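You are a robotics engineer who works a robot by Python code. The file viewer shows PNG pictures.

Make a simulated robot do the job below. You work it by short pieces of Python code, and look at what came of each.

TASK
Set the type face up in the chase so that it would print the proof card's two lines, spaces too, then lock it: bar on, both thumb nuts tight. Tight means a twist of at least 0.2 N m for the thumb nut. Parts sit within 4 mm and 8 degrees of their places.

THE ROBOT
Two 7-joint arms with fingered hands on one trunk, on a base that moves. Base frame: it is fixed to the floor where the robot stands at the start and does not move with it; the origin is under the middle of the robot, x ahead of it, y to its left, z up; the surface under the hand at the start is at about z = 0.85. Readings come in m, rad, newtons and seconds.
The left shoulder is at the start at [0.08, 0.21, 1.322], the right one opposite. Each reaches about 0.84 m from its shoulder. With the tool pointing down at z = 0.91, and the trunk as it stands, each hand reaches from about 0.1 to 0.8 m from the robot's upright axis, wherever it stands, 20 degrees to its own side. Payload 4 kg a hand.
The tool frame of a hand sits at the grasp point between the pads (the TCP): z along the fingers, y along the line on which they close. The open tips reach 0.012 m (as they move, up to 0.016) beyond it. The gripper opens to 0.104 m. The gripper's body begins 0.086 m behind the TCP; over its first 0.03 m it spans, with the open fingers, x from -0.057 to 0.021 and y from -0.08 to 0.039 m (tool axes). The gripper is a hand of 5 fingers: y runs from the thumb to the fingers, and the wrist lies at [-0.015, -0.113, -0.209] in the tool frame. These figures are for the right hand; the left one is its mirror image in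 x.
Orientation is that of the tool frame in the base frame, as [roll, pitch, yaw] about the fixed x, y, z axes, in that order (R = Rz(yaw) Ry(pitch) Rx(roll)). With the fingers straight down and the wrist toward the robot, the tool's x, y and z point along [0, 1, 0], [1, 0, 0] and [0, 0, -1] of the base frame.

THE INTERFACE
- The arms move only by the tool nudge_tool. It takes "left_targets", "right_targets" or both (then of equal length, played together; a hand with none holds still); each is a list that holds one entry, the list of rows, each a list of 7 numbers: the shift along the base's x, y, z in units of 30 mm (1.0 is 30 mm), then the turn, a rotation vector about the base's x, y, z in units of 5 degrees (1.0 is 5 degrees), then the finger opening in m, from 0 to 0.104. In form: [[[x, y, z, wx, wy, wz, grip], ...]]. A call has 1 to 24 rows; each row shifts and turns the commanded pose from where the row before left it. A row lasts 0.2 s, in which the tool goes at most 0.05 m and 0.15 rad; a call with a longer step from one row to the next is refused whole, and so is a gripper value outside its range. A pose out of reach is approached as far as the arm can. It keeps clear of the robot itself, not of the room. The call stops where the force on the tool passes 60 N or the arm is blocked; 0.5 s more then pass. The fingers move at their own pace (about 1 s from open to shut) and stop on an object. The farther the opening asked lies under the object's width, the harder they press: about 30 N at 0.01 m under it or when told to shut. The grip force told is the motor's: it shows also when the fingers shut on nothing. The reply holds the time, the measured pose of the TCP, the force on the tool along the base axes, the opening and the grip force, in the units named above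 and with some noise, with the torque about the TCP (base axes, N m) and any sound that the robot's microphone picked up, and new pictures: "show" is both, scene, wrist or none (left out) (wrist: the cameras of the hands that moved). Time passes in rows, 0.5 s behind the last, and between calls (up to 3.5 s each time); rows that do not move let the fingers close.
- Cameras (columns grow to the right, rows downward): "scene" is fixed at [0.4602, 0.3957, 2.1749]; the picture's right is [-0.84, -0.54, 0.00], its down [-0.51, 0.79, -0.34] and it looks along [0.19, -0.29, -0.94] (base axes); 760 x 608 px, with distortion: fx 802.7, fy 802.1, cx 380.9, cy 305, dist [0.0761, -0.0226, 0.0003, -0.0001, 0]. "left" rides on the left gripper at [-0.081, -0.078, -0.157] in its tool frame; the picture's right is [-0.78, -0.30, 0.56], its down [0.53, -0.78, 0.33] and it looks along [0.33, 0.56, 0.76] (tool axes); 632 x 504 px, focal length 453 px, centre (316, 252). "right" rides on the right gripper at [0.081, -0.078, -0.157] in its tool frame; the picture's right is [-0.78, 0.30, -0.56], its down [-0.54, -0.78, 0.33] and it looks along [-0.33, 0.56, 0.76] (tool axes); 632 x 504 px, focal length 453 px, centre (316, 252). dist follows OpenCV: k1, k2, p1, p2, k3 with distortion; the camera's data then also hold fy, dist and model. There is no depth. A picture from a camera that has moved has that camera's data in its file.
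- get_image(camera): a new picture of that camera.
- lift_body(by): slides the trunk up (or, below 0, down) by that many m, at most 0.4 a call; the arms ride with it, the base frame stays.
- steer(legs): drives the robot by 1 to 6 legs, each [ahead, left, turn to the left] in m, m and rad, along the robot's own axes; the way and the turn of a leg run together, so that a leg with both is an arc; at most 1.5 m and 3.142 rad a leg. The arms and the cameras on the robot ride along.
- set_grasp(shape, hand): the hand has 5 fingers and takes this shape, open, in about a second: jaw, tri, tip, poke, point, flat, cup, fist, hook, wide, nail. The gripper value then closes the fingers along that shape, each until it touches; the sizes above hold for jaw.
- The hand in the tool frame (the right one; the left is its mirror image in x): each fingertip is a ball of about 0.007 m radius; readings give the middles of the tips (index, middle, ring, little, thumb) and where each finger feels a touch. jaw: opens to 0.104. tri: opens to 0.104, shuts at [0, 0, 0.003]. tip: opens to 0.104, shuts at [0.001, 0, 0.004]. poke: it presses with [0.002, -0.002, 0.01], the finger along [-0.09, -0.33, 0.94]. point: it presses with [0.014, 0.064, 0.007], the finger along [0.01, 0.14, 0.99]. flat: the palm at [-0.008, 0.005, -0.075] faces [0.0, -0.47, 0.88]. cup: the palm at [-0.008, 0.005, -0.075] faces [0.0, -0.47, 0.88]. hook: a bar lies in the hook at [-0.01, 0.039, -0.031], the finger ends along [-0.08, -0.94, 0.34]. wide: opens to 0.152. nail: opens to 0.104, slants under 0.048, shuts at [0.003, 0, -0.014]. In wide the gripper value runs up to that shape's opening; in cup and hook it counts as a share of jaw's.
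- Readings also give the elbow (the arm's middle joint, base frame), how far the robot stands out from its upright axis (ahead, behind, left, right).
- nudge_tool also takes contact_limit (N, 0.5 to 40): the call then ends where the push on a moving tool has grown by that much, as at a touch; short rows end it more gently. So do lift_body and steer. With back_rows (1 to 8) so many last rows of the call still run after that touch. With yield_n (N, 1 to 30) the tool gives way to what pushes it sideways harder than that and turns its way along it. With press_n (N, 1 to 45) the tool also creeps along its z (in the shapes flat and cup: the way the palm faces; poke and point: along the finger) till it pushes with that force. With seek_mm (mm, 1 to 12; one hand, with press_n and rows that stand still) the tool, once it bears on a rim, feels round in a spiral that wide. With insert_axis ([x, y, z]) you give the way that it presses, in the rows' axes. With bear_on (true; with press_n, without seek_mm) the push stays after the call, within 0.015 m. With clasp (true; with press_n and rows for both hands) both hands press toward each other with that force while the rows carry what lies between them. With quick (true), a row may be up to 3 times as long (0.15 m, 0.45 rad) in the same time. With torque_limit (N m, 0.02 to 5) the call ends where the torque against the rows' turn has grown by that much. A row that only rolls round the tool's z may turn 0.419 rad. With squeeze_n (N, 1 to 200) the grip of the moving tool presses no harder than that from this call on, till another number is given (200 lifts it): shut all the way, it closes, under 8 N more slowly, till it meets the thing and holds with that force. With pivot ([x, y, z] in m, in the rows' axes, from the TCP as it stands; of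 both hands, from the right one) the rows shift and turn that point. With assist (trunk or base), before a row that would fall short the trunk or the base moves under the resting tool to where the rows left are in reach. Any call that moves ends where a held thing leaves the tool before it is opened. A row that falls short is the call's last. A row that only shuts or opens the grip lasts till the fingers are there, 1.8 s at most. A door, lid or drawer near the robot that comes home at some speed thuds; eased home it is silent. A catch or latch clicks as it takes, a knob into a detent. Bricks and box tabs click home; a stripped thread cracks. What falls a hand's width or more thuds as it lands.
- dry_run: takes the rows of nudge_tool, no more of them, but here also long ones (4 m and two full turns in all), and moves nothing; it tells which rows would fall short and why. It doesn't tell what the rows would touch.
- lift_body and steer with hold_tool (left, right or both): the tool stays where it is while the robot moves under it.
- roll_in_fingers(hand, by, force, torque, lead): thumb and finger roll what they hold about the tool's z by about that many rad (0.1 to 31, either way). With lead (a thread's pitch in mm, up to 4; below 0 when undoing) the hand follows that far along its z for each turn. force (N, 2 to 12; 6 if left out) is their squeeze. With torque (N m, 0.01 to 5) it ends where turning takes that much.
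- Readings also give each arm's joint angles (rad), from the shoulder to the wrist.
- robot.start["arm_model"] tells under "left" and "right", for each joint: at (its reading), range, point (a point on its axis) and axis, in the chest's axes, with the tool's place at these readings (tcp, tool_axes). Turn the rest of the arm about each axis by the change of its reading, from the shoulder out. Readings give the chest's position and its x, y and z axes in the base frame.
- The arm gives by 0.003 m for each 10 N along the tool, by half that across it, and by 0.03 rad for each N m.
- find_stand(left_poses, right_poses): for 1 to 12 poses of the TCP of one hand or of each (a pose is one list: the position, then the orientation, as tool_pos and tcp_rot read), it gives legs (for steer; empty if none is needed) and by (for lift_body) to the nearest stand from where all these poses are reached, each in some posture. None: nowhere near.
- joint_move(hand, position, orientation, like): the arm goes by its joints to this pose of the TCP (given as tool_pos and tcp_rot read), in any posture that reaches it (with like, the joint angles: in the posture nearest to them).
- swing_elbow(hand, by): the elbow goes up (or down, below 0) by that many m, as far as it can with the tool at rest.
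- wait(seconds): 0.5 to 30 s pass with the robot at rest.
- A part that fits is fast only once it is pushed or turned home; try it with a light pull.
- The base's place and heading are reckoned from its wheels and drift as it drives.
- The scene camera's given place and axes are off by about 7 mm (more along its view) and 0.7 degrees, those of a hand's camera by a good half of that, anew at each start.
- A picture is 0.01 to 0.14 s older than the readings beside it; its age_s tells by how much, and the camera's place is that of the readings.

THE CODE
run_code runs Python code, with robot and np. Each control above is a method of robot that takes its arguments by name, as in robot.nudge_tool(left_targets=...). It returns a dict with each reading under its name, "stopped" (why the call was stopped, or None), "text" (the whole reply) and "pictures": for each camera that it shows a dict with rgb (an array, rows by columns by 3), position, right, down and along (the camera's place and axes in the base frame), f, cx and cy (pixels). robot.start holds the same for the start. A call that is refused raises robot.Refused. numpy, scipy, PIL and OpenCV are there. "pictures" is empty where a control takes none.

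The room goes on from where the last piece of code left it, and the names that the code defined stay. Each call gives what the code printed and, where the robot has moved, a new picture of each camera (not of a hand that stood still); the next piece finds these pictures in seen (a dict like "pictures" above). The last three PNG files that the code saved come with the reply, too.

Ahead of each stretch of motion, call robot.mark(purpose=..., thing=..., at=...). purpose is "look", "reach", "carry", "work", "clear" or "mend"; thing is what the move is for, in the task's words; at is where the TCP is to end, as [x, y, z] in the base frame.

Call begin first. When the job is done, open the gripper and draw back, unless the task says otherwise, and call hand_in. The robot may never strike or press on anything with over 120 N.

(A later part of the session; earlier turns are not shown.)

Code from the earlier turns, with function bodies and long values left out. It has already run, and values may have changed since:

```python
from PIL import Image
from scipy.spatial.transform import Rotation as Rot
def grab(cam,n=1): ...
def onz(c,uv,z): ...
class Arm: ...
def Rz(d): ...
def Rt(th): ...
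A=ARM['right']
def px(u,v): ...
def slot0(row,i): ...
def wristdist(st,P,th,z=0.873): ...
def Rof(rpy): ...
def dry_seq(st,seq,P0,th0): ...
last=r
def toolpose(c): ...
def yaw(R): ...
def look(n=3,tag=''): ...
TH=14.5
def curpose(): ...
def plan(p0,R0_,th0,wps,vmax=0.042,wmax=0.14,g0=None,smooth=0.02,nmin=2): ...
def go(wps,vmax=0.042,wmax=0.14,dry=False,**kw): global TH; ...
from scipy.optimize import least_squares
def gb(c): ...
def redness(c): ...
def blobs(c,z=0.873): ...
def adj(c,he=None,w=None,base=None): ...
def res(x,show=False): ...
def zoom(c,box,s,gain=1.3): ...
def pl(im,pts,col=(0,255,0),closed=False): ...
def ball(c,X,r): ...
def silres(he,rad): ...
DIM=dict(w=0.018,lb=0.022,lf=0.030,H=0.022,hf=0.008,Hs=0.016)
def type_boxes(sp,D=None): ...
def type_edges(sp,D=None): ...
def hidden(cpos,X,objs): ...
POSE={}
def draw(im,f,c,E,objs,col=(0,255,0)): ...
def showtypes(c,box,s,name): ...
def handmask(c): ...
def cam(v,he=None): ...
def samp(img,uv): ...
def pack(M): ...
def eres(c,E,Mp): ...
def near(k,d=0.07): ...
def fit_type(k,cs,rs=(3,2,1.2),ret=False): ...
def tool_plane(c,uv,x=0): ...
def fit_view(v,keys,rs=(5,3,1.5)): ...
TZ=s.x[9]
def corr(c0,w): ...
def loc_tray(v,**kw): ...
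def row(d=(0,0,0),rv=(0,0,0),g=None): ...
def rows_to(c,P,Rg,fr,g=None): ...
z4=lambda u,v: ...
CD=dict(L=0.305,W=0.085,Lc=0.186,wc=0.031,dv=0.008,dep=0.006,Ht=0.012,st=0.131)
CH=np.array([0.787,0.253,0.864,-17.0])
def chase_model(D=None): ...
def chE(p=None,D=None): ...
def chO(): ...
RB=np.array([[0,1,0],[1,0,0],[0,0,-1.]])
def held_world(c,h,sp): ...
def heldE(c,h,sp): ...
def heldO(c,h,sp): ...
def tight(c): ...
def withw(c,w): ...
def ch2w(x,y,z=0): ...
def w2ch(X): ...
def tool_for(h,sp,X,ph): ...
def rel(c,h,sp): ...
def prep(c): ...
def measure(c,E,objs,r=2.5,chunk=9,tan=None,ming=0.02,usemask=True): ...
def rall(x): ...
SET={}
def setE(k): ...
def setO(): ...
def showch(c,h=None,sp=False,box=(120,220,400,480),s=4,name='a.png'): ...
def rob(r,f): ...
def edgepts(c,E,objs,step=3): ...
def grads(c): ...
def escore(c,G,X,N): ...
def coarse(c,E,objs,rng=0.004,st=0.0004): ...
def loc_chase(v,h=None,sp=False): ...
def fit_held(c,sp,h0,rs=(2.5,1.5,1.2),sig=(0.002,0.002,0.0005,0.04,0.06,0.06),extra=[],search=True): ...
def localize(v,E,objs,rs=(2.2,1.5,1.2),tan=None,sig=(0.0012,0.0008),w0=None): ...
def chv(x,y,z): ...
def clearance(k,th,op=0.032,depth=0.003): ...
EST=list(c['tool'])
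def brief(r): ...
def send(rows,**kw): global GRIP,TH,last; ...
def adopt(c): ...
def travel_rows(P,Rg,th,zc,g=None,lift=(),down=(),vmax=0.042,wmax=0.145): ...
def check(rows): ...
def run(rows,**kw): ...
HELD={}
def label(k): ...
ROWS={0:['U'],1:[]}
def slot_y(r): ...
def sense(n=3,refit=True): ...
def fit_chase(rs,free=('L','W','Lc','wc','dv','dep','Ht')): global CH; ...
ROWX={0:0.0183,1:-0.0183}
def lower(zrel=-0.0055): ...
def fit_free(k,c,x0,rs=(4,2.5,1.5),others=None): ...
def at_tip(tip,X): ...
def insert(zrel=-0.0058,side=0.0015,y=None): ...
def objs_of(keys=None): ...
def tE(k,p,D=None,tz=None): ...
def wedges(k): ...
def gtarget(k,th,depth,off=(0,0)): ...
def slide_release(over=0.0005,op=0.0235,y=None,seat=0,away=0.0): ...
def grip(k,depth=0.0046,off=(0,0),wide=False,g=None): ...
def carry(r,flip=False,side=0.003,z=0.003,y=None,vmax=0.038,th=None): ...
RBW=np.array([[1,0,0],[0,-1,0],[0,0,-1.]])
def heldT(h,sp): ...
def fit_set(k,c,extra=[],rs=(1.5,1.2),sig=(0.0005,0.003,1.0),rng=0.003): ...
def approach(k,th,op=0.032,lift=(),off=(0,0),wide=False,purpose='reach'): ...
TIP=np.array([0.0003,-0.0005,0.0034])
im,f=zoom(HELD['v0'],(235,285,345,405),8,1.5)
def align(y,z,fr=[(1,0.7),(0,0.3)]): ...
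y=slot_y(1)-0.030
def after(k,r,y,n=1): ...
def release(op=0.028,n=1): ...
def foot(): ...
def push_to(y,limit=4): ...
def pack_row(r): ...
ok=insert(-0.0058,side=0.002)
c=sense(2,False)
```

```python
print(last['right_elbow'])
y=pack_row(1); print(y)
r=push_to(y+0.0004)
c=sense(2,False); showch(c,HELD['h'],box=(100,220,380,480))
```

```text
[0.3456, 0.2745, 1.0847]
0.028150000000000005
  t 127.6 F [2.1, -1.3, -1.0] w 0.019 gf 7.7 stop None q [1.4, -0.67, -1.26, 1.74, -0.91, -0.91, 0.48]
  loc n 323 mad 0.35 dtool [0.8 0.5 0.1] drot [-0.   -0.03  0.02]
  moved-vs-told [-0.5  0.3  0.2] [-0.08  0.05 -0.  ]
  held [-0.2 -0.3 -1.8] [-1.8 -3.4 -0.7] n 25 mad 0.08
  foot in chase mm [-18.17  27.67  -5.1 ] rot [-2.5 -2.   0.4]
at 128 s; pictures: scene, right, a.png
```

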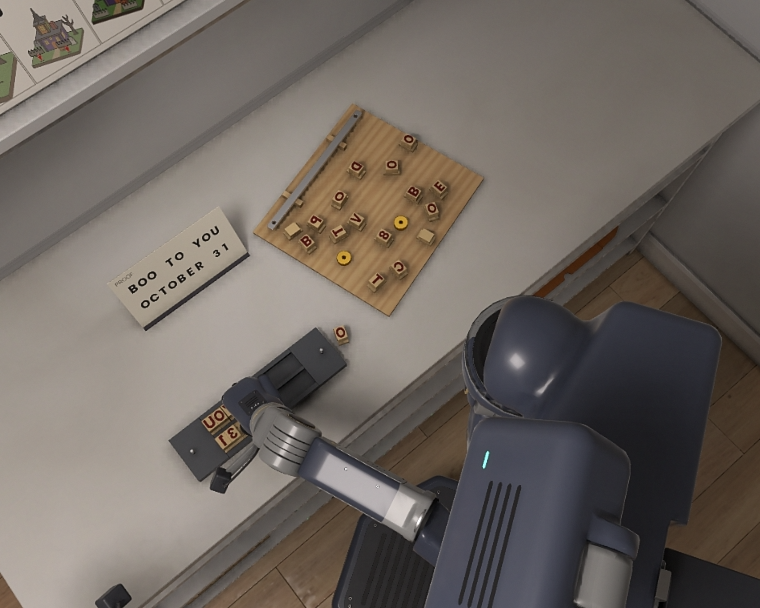

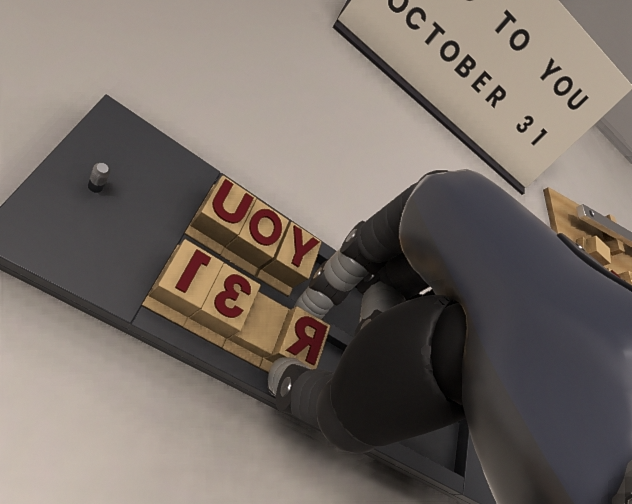

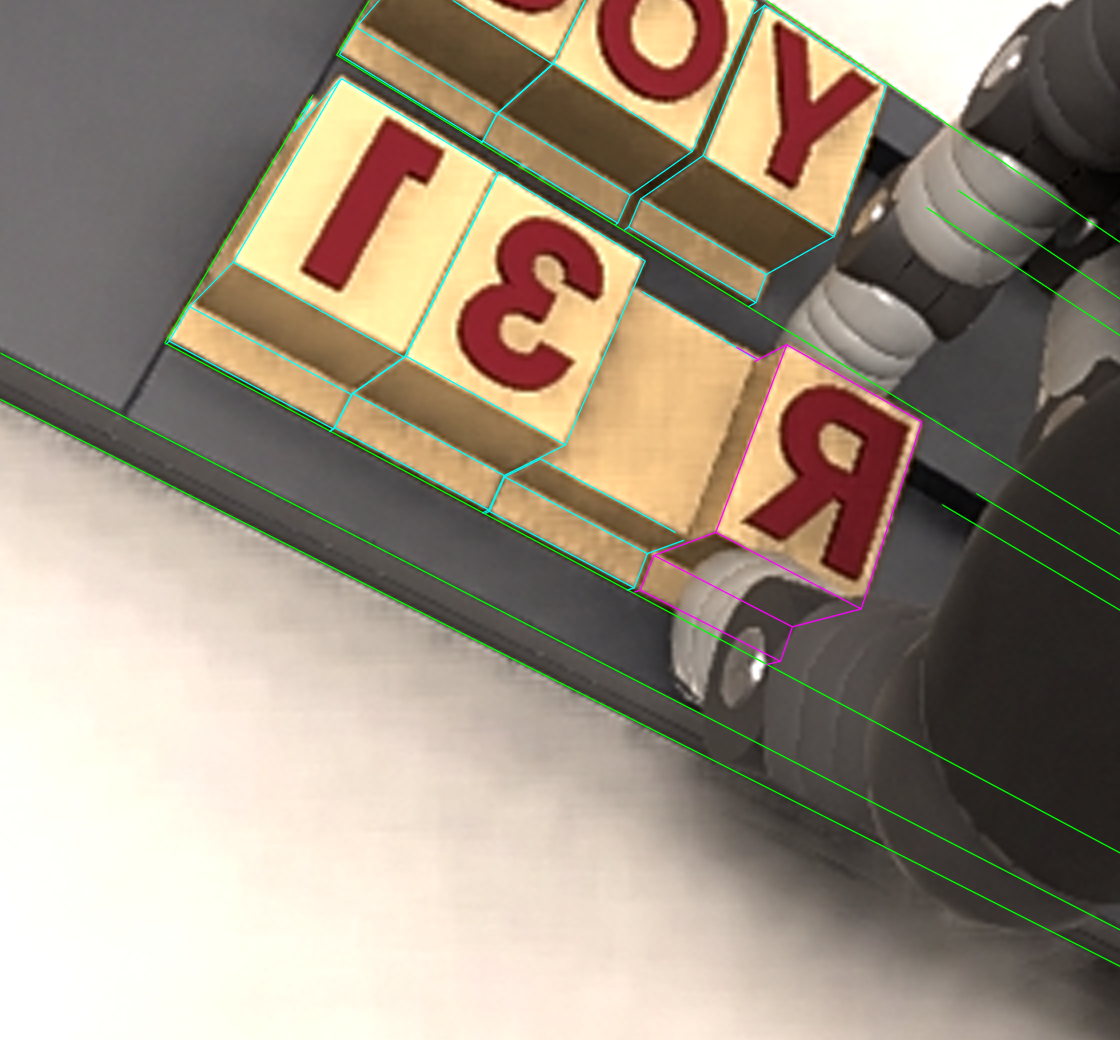

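```python
send([row(chv(0,0.2,-1.3))])
c=release(0.025,n=2); showch(c,box=(100,220,380,480))
print(last['right_elbow'],last['chest position'])
CHP=np.array([0.3250,0.3055,1.3223]); CHR=np.array(last['chest axes']).T
def fkw(q):
    p,R,ps,As=A.fk(np.array(q)); return CHP+CHR@p,CHR@R,CHP+ps@CHR.T
def ikw(P,R,q):
    return A.ik(CHR.T@(P-CHP),CHR.T@R,q,200)
q0=np.array(last['right_joint angles']); print(fkw(q0)[0],EST[0],fkw(q0)[2][3])
P,R=gtarget('sp3',POSE['sp3'][2]-90,0.0046); P[2]=0.945
for seed in([0.6,0.1,0.3,1.9,-0.3,-1.4,0.5],[0.3,0.2,0.5,1.9,-0.3,-1.4,0.5],[1.0,0.0,0.0,1.9,-0.3,-1.4,0.5]):
    q,e=ikw(P,R,seed); path=np.array([fkw(q0+(q-q0)*t)[0] for t in np.linspace(0,1,11)]); el=np.array([fkw(q0+(q-q0)*t)[2][3] for t in np.linspace(0,1,6)])
    print(q.round(2),round(e,4),'elbow',fkw(q)[2][3].round(3),'z',path[:,2].round(3))
```

```text
t 128.0 F [1.4, -0.4, 1.2] w 0.019 gf 8.4 stop None q [1.4, -0.67, -1.26, 1.74, -0.91, -0.91, 0.49]
  t 129.5 F [0.5, -0.2, -0.5] w 0.0256 gf 0.1 stop None q [1.42, -0.7, -1.31, 1.81, -0.92, -0.98, 0.44]
  loc n 339 mad 0.18 dtool [-0.4  1.1 -0.4] drot [ 0.01 -0.01  0.03]
  moved-vs-told [-0.3  0.5 -0.4] [-0.06 -0.03 -0.02]
  set R [-17.94  28.31   0.42] n 28 mad 0.06 score 0.35
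  set sp2 [-18.09  46.63   0.03] n 29 mad 0.07 score 0.35
[0.3583, 0.2957, 1.0946] [0.3244, 0.3068, 1.3227]
[0.77173917 0.2797925  0.90906979] [0.77370989 0.2825407  0.90707798] [0.35720761 0.29477409 1.09594898]
[ 0.57  0.13  0.3   1.83 -0.54 -1.53  0.82] 0.0 elbow [0.472 0.121 1.023] z [0.909 0.872 0.849 0.84  0.841 0.85  0.866 0.885 0.906 0.927 0.945]
[ 0.33  0.14  0.57  1.83 -0.56 -1.51  0.79] 0.0 elbow [0.479 0.13  1.023] z [0.909 0.868 0.844 0.835 0.839 0.853 0.872 0.893 0.914 0.932 0.945]
[ 0.92  0.12 -0.08  1.83 -0.5  -1.55  0.86] 0.0 elbow [0.464 0.109 1.022] z [0.909 0.879 0.859 0.849 0.847 0.853 0.865 0.881 0.901 0.922 0.945]
at 129 s; pictures: scene, right, a.png
```

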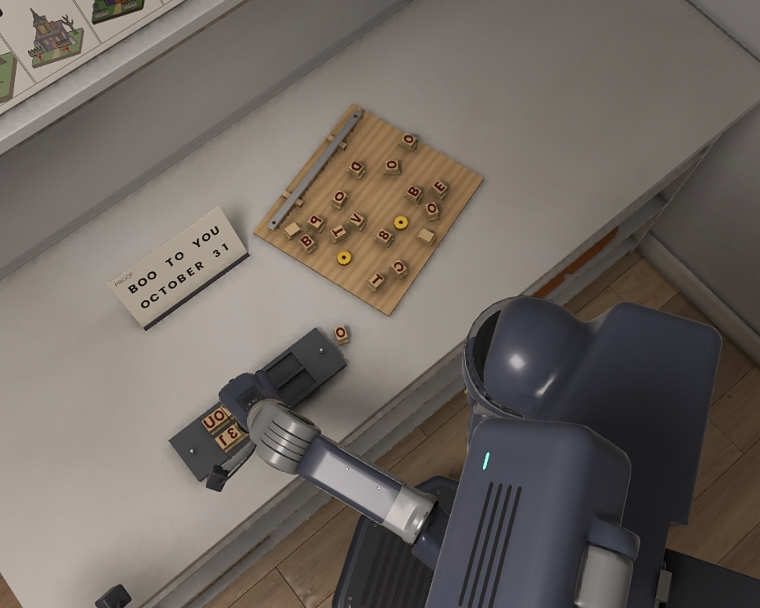

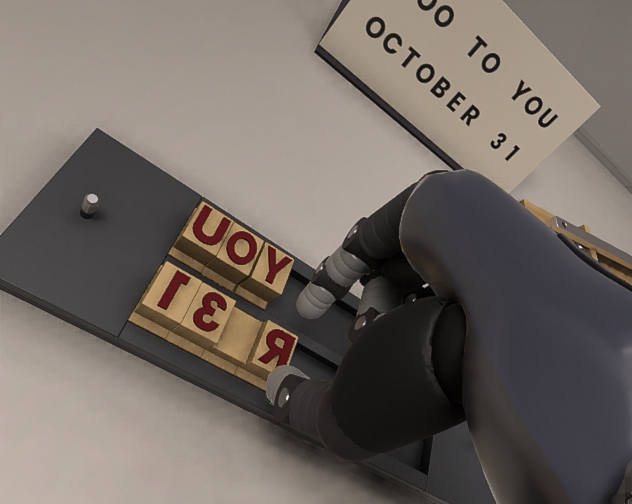

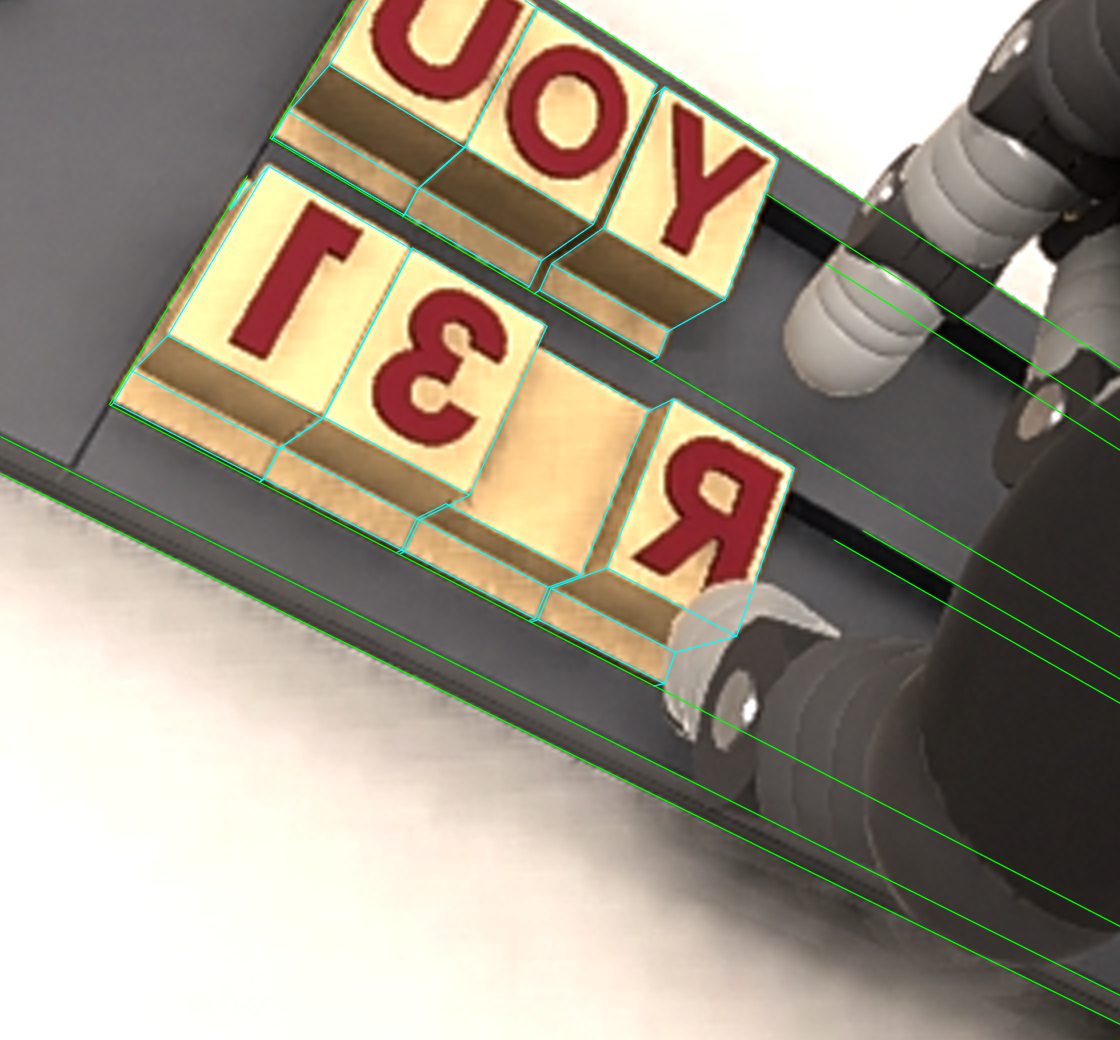

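```python
P,R=gtarget('sp3',POSE['sp3'][2]-90,0.0046)
robot.mark(purpose='reach',thing='type space',at=P.round(4).tolist())
last=robot.swing_elbow(hand='right',by=-0.08); brief(last); print(last['right_elbow'],last['right_tool_pos'],EST[0])
```

```text
t 130.7 F [0.5, -0.2, -0.7] w 0.0258 gf 0.1 stop None q [1.28, -0.22, -1.57, 1.81, -0.68, -1.33, 0.81]
[0.4002, 0.1658, 1.0294] [0.7745, 0.2808, 0.9077] [0.77370989 0.2825407  0.90707798]
at 131 s; pictures: scene
```

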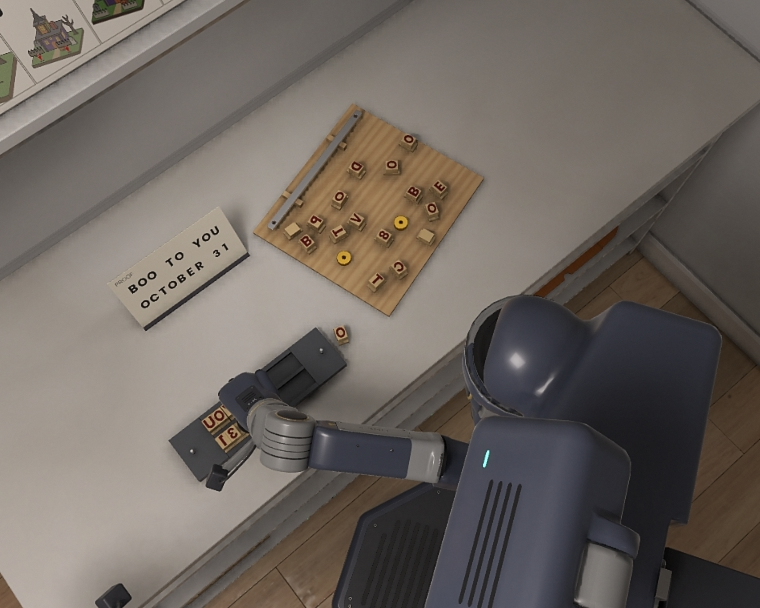

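```python
c,d=approach('sp3',-88,op=0.026,wide=True)
grip('sp3',wide=True,g=0.0123)
y=slot_y(0)-0.025
c=carry(0,False,side=0,y=y); showch(c,HELD['h'],True,name='b.png',box=(120,220,400,504)); print(last['right_elbow'])
```

```text
t 134.4 F [-0.2, 0.0, 0.9] w 0.0272 gf 0.0 stop None q [1.4, 0.07, -0.58, 1.74, -0.49, -1.41, 0.96]
  loc n 285 mad 0.18 dtool [-1.6 -0.8  0.7] drot [-0.05 -0.02 -0.05]
  moved-vs-told [ 0.2 -0.9  0.4] [ 0.09 -0.23  0.13]
  refit sp3 (32, np.float64(0.255570987907574)) [-0.18  0.01 -0.  ]
  t 136.7 F [-0.1, -0.3, 0.5] w 0.0161 gf 7.8 stop None q [1.4, 0.04, -0.57, 1.67, -0.52, -1.33, 0.99]
  > right_mean force: [-0.07, -0.04, 0.11]
  tips [0.001  0.0118 0.0042] [-0.0004 -0.0159  0.0029] [[0.0016, 0.007, 0.0041], None, None, None, [0.0001, -0.0112, 0.0015]]
  held [ 1.2 -2.  -1.4] [-1.  -0.3 -0.9] n 39 mad 0.14
  t 141.8 F [-0.5, 1.8, 0.2] w 0.016 gf 8.1 stop None q [-0.86, 0.71, 1.03, 1.12, -1.15, -1.85, 2.04]
  tips [0.001, 0.0118, 0.0042] [0.0004, -0.0159, 0.0029]
  loc n 288 mad 0.15 dtool [-0.8  0.4  0.1] drot [-0.06  0.02 -0.06]
  moved-vs-told [-1.7 -0.2 -0.1] [-0.23  0.06  0.37]
  held [ 1.6 -1.8 -1.8] [-0.3  1.1 -0.8] n 41 mad 0.09
  set Oe [18.47 64.43  0.05] n 20 mad 0.11 score 0.3
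  set Y [18.65 45.02  0.77] n 35 mad 0.08 score 0.27
  set sp2 [-18.27  46.63   0.1 ] n 26 mad 0.07 score 0.24
  set R [-18.15  28.57   0.36] n 13 mad 0.08 score 0.23
  foot in chase mm [17.53  1.36  3.25] rot [ 0.4 -1.5  0.2]
[0.5197, 0.2951, 1.0877]
at 142 s; pictures: scene, right, b.png
```

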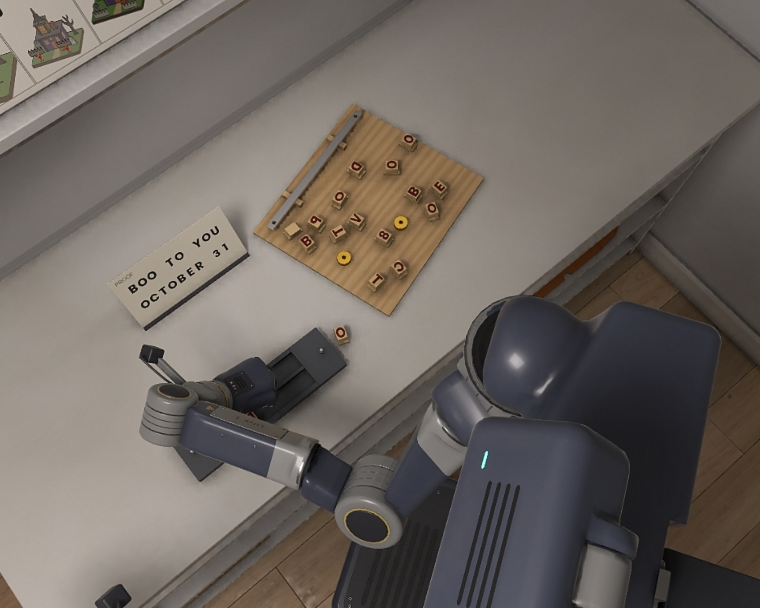

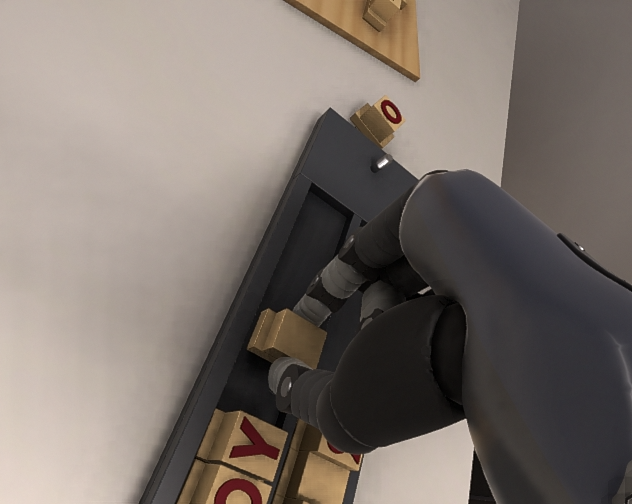

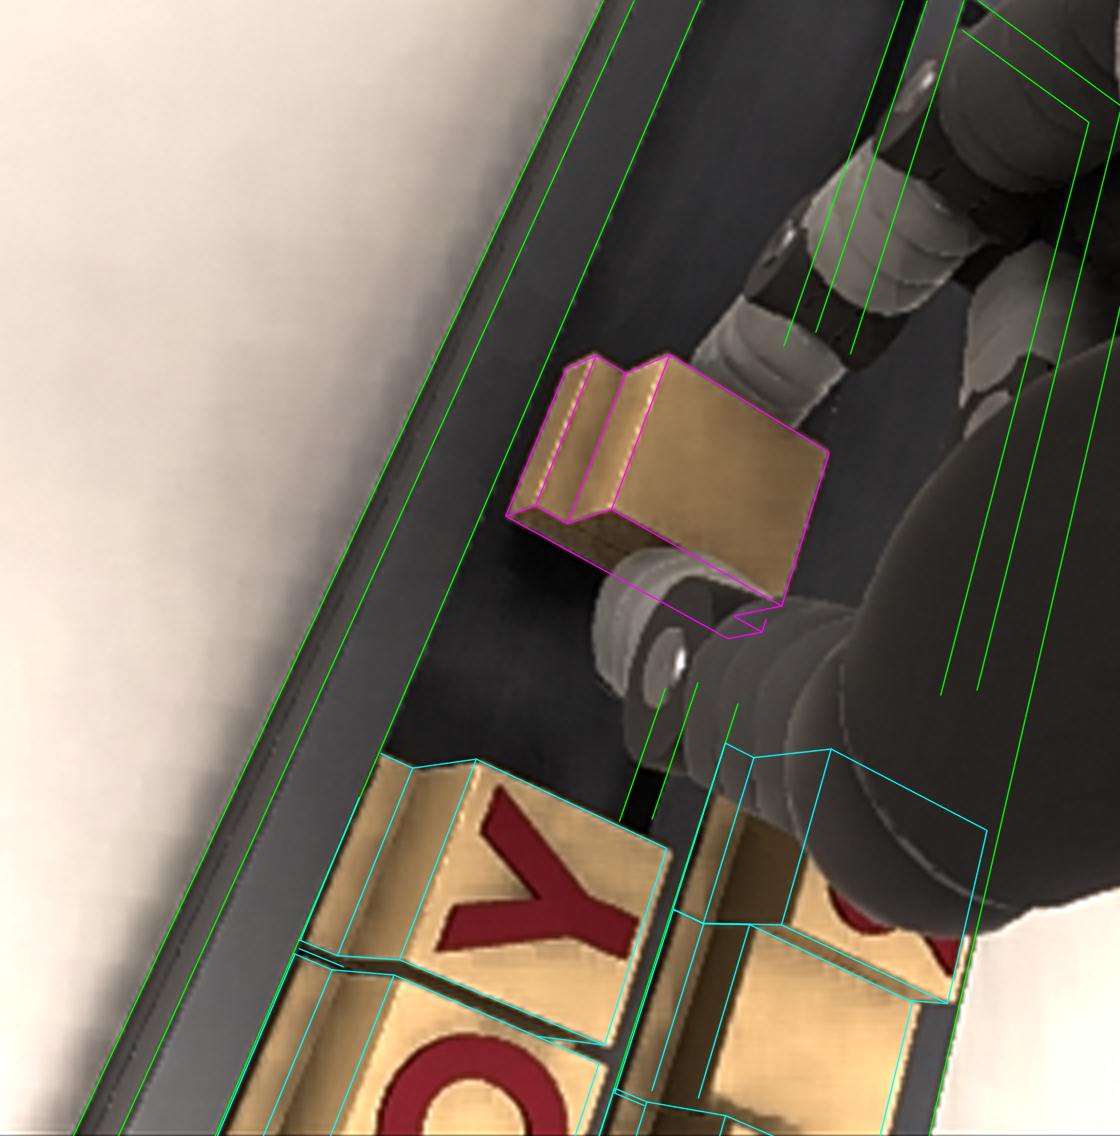

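```python
ok=insert(-0.0063,side=0,y=y)
c=sense(2,False)
assert ok and HELD['X'][2]<-0.0045
c=release(0.0235); showch(c,box=(120,220,400,504),name='b.png')
c,d=approach('Oa',-88,op=0.032)
grip('Oa',g=0.0162,off=(-0.0005,0))
c=carry(0,side=0.0035); showch(c,HELD['h']); print(last['right_elbow'])
```

```text
t 143.1 F [-1.4, 2.0, 0.5] w 0.0135 gf 7.3 stop None q [-0.82, 0.72, 1.03, 1.05, -1.15, -1.84, 2.06]
  loc n 286 mad 0.11 dtool [-1.3  1.3 -0.2] drot [-0.02  0.02 -0.01]
  moved-vs-told [0.4 0.6 0.2] [-0.07  0.23 -0.36]
  held [ 1.5 -0.8 -2.1] [ 2.1 -0.4 -0.6] n 32 mad 0.14
  foot in chase mm [17.74  2.53 -5.8 ] rot [ 2.3  1.7 -0.5]
  t 145.0 F [0.4, 1.2, -1.1] w 0.0213 gf 0.0 stop None q [-0.84, 0.75, 1.04, 1.13, -1.2, -1.89, 1.99]
  loc n 327 mad 0.31 dtool [0.7 0.4 0.7] drot [-0.08  0.03 -0.15]
  moved-vs-told [-0.5 -0.1  0.3] [-0.09 -0.03 -0.13]
  set sp3 [18.49  2.16 -0.1 ] n 39 mad 0.11 score 0.35
  t 148.6 F [-0.7, 0.2, 0.3] w 0.0283 gf 0.1 stop None q [0.03, 0.7, 1.02, 1.18, -1.09, -1.17, 0.95]
  loc n 143 mad 0.2 dtool [ 0.8  0.6 -0.5] drot [-0.   -0.    0.01]
  moved-vs-told [ 2.3 -0.5 -1.2] [ 0.29 -0.43  0.02]
  refit Oa (31, np.float64(0.21907642356628831)) [-0.02 -0.02 -0.14]
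  t 150.4 F [0.4, -0.1, -0.1] w 0.0184 gf 7.9 stop None q [0.04, 0.68, 1.02, 1.13, -1.09, -1.14, 0.99]
  > right_mean force: [0.04, 0.14, -0.07]
  tips [0.0002 0.0155 0.0042] [ 0.0004 -0.0173  0.0027] [[0.0012, 0.0113, 0.0037], None, None, None, [0.0006, -0.0107, 0.0024]]
  held [ 0.5 -0.3 -1.4] [ 0.5 -0.5 -0.5] n 39 mad 0.1
  t 153.4 F [-0.8, 0.1, 0.4] w 0.0134 gf 0.0 stop stopped in row 13 (right hand): the held thing left the tool; the commanded pose is now the measured one q [-0.93, 0.01, 0.85, 1.87, -0.49, -1.43, 0.81]
  > stopped in row 13 (right hand): the held thing left the tool; the commanded pose is now the measured one
  (estimate reset) [ 13.8 -59.1  34.2]
Traceback (most recent call last):
  File "code54", line 8, in <module>
    c=carry(0,side=0.0035); showch(c,HELD['h']); print(last['right_elbow'])
  File "code45", line 17, in carry
    assert not rr['stopped']
           ^^^^^^^^^^^^^^^^^
AssertionError
at 153 s; pictures: scene, right, b.png
```

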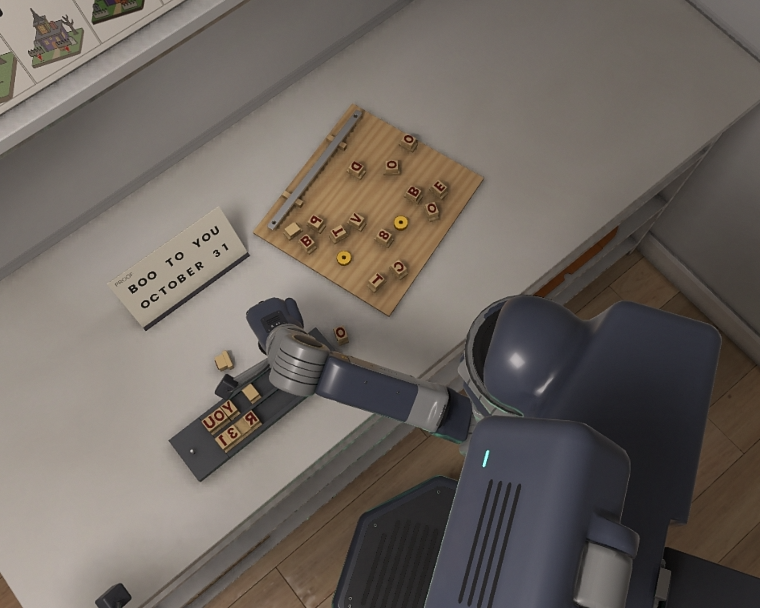

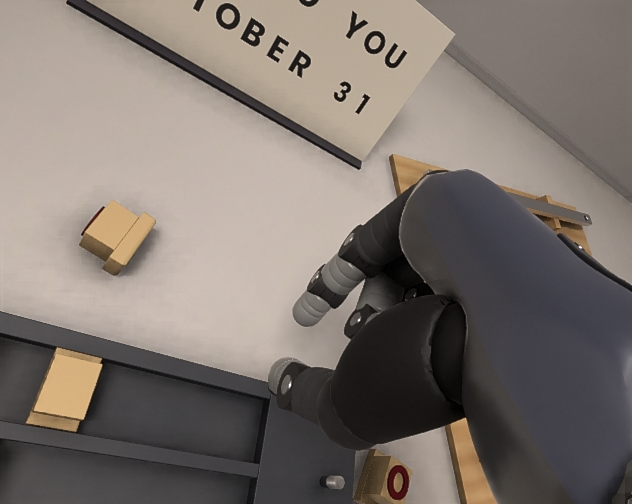

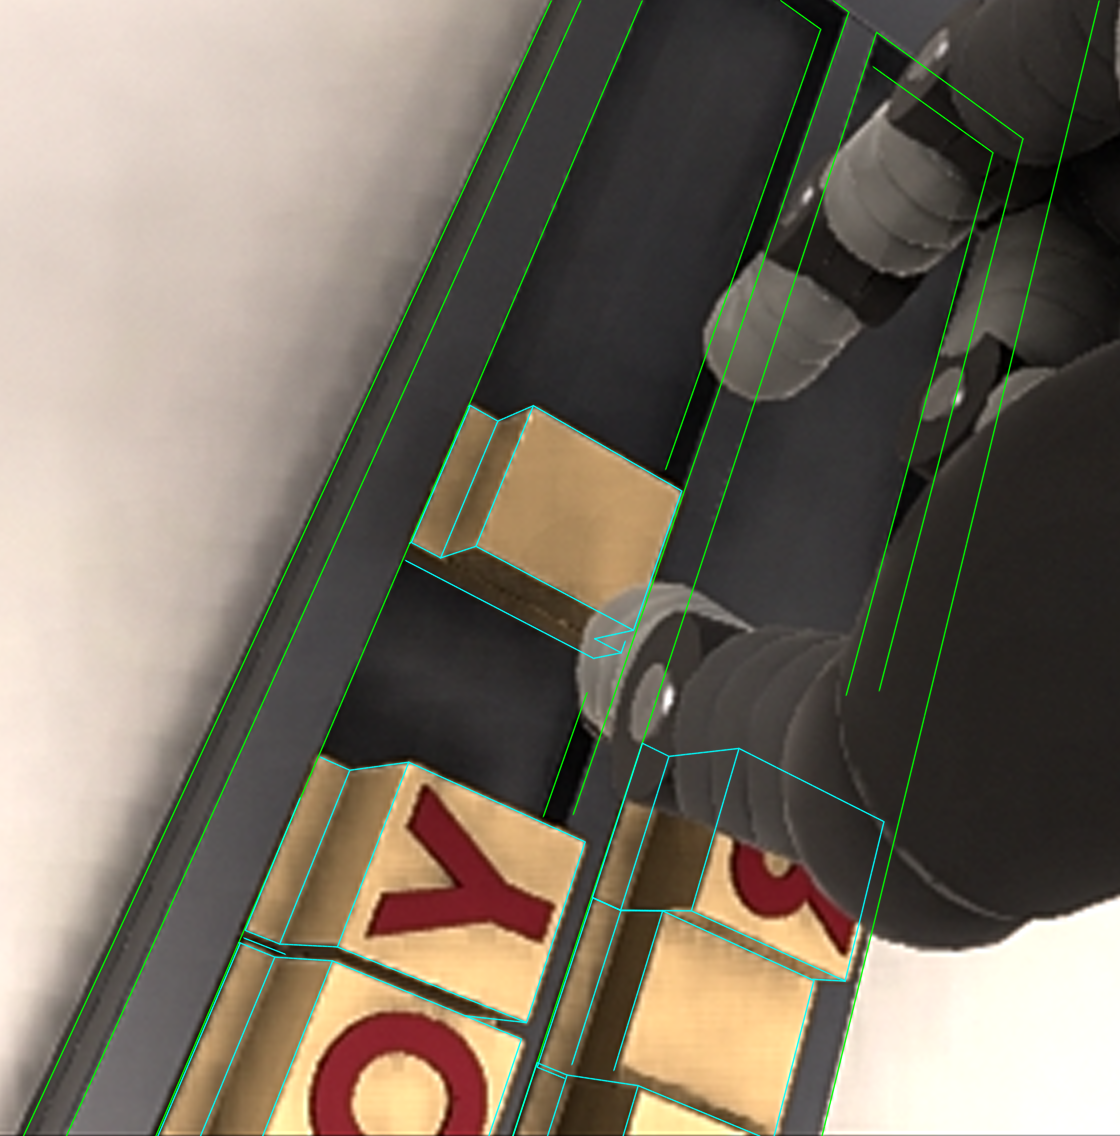

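```python
HELD['k']=None
v=look(4,'drop2'); c=loc_chase(v); adopt(c); cDrop=c; print(EST[0],TH,last['right_fingertips'])
TAB=CH[2]-CD['Ht']
def lieT(p):   # p: x,y of the foot's centre line, heading of the direction foot -> face
    u=np.array([np.cos(np.radians(p[2])),np.sin(np.radians(p[2])),0]); ey=np.array([0,0,1.]); ex=np.cross(ey,u)
    return np.array([ex,ey,u]).T,np.r_[p[:2],TAB+0.009]
def lieE(p): R,t=lieT(p); return type_edges(False)@R.T+t
q=onz(c,[(143,212),(104,268),(112,202),(82,240)],TAB+0.018); print(q)
u=(q[2]+q[3]-q[0]-q[1])/2; LP=np.r_[((q[0]+q[1])/2)[:2],np.degrees(np.arctan2(u[1],u[0]))]; d=q[0]-q[1]; LP[2]=np.degrees(np.arctan2(d[1],d[0]))+90; print(LP)
for r in(4,2.5,1.5):
    ob=[(*lieT(LP),type_boxes(False))]; M=pack(measure(c,lieE(LP),ob,r,chunk=7,tan=0.22))
    s=least_squares(lambda p:rob(eres(c,lieE(p),M)/0.35,r/1.4),LP,x_scale=[1e-3,1e-3,2]); LP=s.x
print(LP,len(M[0]),np.median(np.abs(s.fun))*0.35,w2ch(np.r_[LP[:2],TAB]))
im,f=zoom(c,(60,180,180,300),7); draw(im,f,c,lieE(LP),[(*lieT(LP),type_boxes(False))]); Image.fromarray(im).save('a.png')
print('card foot',onz(c,[(68,5),(360,168)],TAB))
im,f=zoom(c,(280,170,480,380),5,2.0); Image.fromarray(im).save('b.png')
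S2=grab('scene',4); Image.fromarray(zoom(S2,(100,190,400,500),3,1.2)[0]).save('c.png')
```

```text
loc n 280 mad 0.17 dtool [1.  0.7 0.4] drot [-0.   -0.01  0.1 ]
  moved-vs-told [-0.1 -0.7 -1.1] [-0.04 -0.06 -0.03]
[0.80846721 0.16443769 0.92239095] -29.95175666369517 [[0.0011, 0.0155, 0.005], [-0.0076, -0.0032, -0.0466], [-0.0258, -0.0074, -0.056], [-0.036, -0.008, -0.0621], [-0.0003, -0.0161, 0.0027]]
[[0.88274828 0.21496397 0.87079384]
 [0.85240878 0.23247717 0.87079384]
 [0.8859848  0.22933895 0.87079384]
 [0.86510783 0.24177726 0.87079384]]
[ 0.86757853  0.22372057 60.0046983 ]
[ 0.86837758  0.22401817 58.19421498] 23 0.24522898180444894 [ 0.08883018  0.00220377 -0.01306376]
card foot [[1.01648266 0.25004195 0.85279384]
 [0.95376855 0.04174689 0.85279384]]
at 153 s; pictures: a.png, b.png, c.png
```

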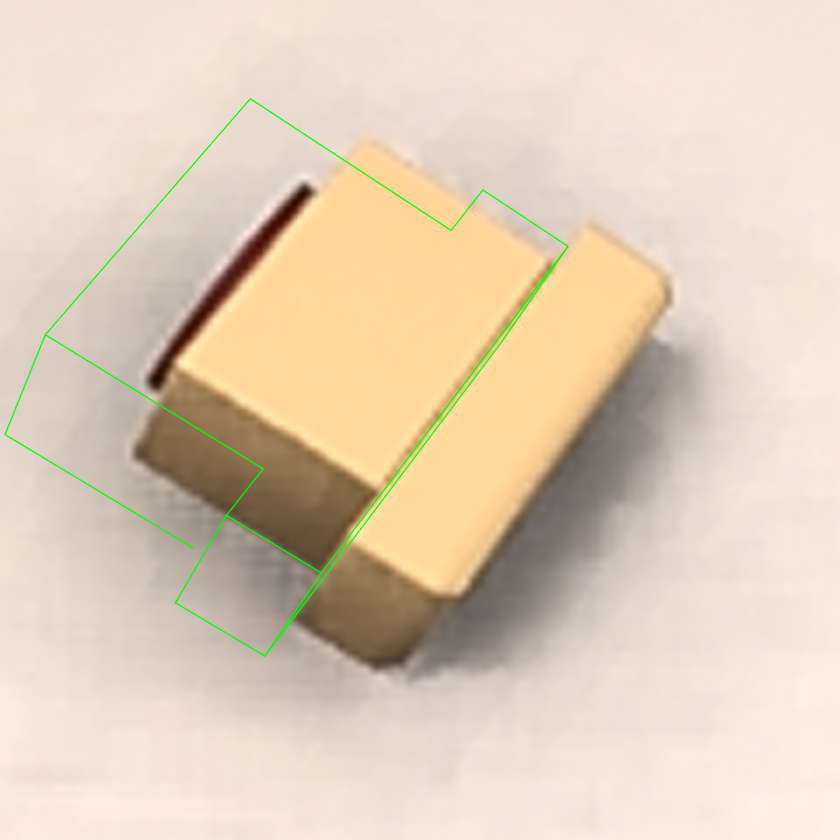

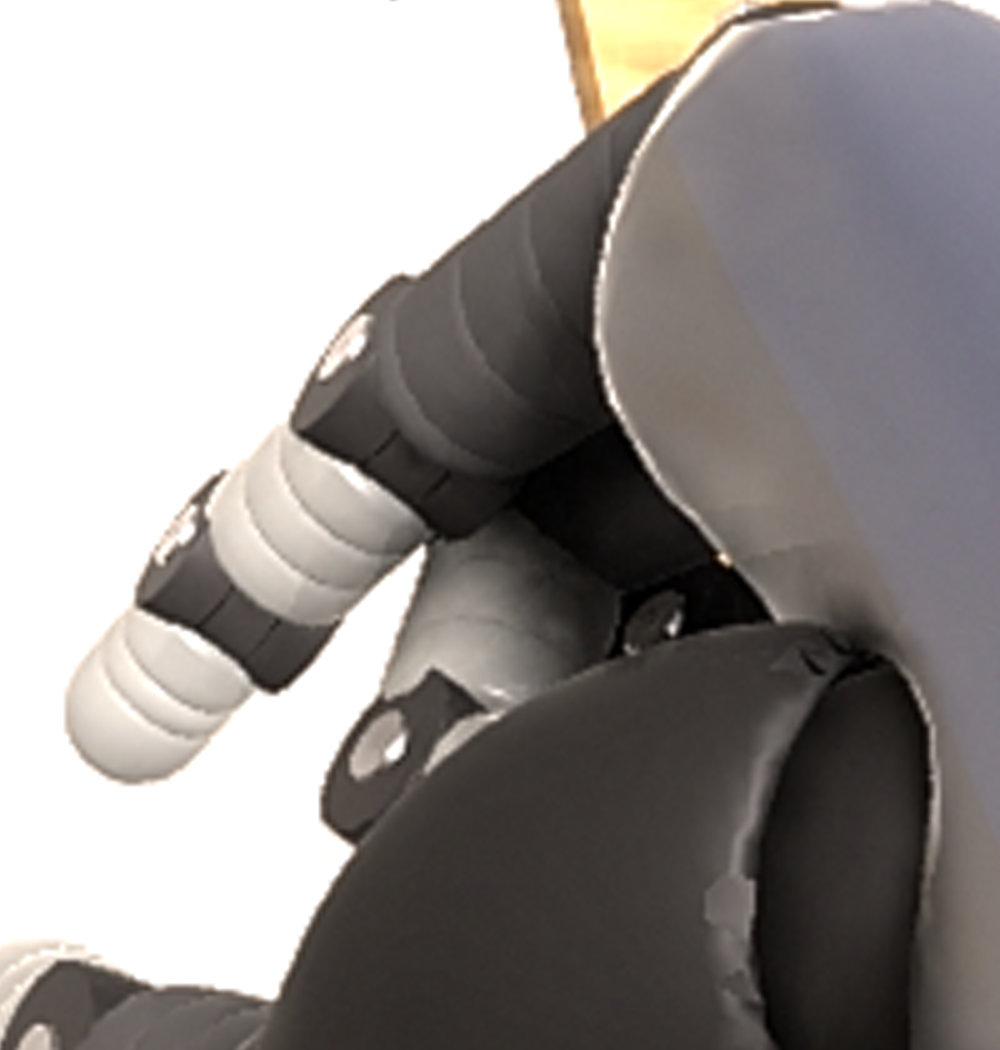

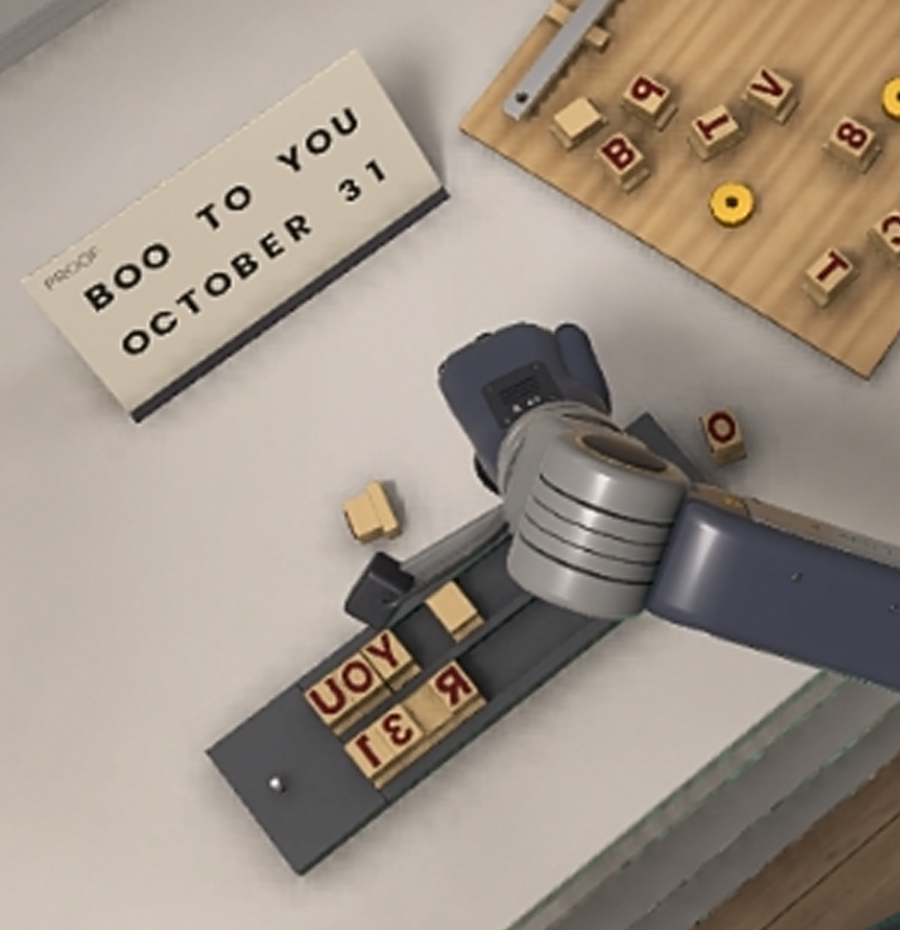

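```python
uh=lambda p:np.array([np.cos(np.radians(p[2])),np.sin(np.radians(p[2])),0])
LP[:2]-=uh(LP)[:2]*0.0067
for r in(3,2,1.5):
    ob=[(*lieT(LP),type_boxes(False))]; M=pack(measure(c,lieE(LP),ob,r,chunk=7,tan=0.22))
    s=least_squares(lambda p:rob(eres(c,lieE(p),M)/0.35,r/1.4),LP,x_scale=[1e-3,1e-3,2]); LP=s.x
print(LP,len(M[0]),np.median(np.abs(s.fun))*0.35)
im,f=zoom(c,(60,180,180,300),6); draw(im,f,c,lieE(LP),[(*lieT(LP),type_boxes(False))]); Image.fromarray(im).save('a.png')
def leanR(th,b): return Rt(th)@Rot.from_euler('y',b,degrees=True).as_matrix()
thL=LP[2]-90
for b in(-45,45): print(b,(leanR(thL,b)@np.array([0.081,-0.078,-0.157])).round(3))
def line_rows(p0,R0_,P,R,n,g=None,ease=True):
    w=np.ones(n)
    if ease and n>=4: w[0]=w[-1]=0.45
    w/=w.sum(); rv=Rot.from_matrix(R@R0_.T).as_rotvec(); return [row((P-p0)*a,rv*a,g) for a in w]
bs=-1 if (leanR(thL,-45)@np.array([0.081,-0.078,-0.157]))[2]<0.1 else 1
R1_=leanR(thL,45*bs); R2_=leanR(thL,-45*bs)
G1=np.r_[LP[:2],TAB+0.0112]+uh(LP)*0.0163; P1=G1-R1_@TIP; G2=np.r_[G1[:2],TAB+0.0163]; P2=G2-R2_@TIP
rows=line_rows(*EST,P1+[0,0,0.03],R1_,7,0.032)+[row((0,0,-0.03)),row((0,0,0.018))]+line_rows(P1+[0,0,0.018],R1_,P2+[0,0,0.012],R2_,12)+[row((0,0,-0.012))]
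print(robot.dry_run(right_targets=[[[float(x) for x in r] for r in rows]])['text'])
q=np.array(last['right_joint angles'])
for P,R in((P1,R1_),(P2,R2_)):
    q,e=ikw(P,R,q); print(q.round(2),e,fkw(q)[2][[3,5]].round(3))
```

```text
[ 0.86437434  0.21756211 58.96358048] 28 0.08812988365933092
-45 [0.02  0.184 0.054]
45 [-0.095 -0.006  0.168]
every row is in reach
right fingertips at the last pose, as now bent (base frame): [[0.887, 0.223, 0.869], [0.848, 0.196, 0.899], [0.836, 0.182, 0.893], [0.829, 0.172, 0.89], [0.859, 0.237, 0.869]]
[-0.56  0.83  0.69  0.49 -1.46 -1.55  0.94] 0.0002922617716234622 [[0.588 0.283 1.109]
 [0.848 0.409 1.025]]
[-1.13 -0.28  0.97  1.57 -0.1  -0.47  1.44] 8.983418296568589e-05 [[0.418 0.032 1.037]
 [0.693 0.152 1.009]]
at 153 s; pictures: scene, a.png
```

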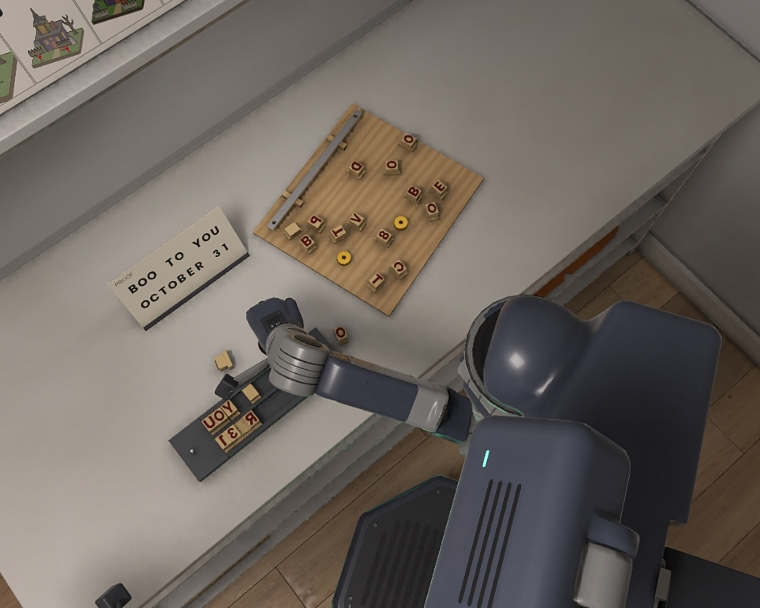

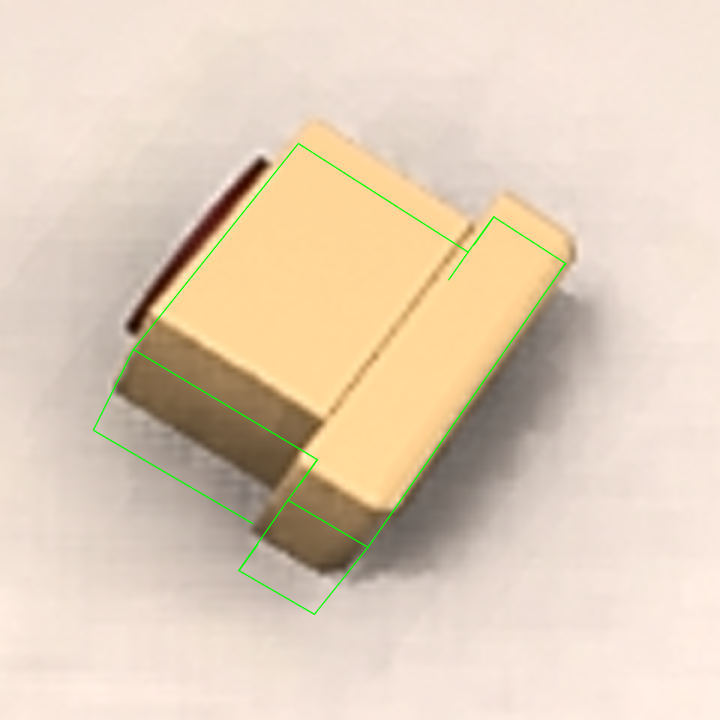

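```python
def fit_lie(c,LP,rng=0.006):
    G=grads(c); ob=[(*lieT(LP),type_boxes(False))]; X,N=edgepts(c,lieE(LP),ob,1.5); a=np.arange(-rng,rng+1e-6,0.0003); D=np.array([(x,y,0) for x in a for y in a])
    LP=LP+D[escore(c,G,X[None]+D[:,None],N).argmax()]
    for r in(2,1.5):
        ob=[(*lieT(LP),type_boxes(False))]; M=pack(measure(c,lieE(LP),ob,r,chunk=7,tan=0.22))
        s=least_squares(lambda p:rob(eres(c,lieE(p),M)/0.35,r/1.4),LP,x_scale=[1e-3,1e-3,2]); LP=s.x
    print('lie',LP,len(M[0]),np.median(np.abs(s.fun))*0.35); return LP
LP=fit_lie(c,LP); thL=LP[2]-90
R1_=leanR(thL,-42); R2_=leanR(thL,44)
G1=np.r_[LP[:2],TAB+0.0115]+uh(LP)*0.0160; P1=G1-R1_@TIP
robot.mark(purpose='mend',thing='type O',at=P1.round(4).tolist())
run(line_rows(*EST,P1+[0,0,0.034],R1_,7,0.032)+[row((0,0,-0.012),g=0.032)])
v=look(3,'lie'); c=loc_chase(v); adopt(c); LP2=fit_lie(tight(c),LP,0.003)
im,f=zoom(c,(130,200,410,504),3); draw(im,f,c,lieE(LP2),[(*lieT(LP2),type_boxes(False))]); draw(im,f,c,chE(),chO()+setO()); Image.fromarray(im).save('a.png')
```

```text
lie [ 0.86691268  0.21595021 58.18836514] 40 0.14676568548266147
  t 156.1 F [-0.2, -0.4, 0.2] w 0.0283 gf 0.1 stop None q [-0.6, 0.76, 0.63, 0.72, -1.34, -1.58, 0.83]
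  loc n 188 mad 0.17 dtool [-1.6 -0.7 -1.1] drot [0.01 0.01 0.03]
  moved-vs-told [-1.6 -1.3 -1.5] [ 0.26 -0.19  0.19]
lie [ 0.86850139  0.21771182 59.43780442] 36 0.11583014629106254
at 156 s; pictures: scene, right, a.png
```

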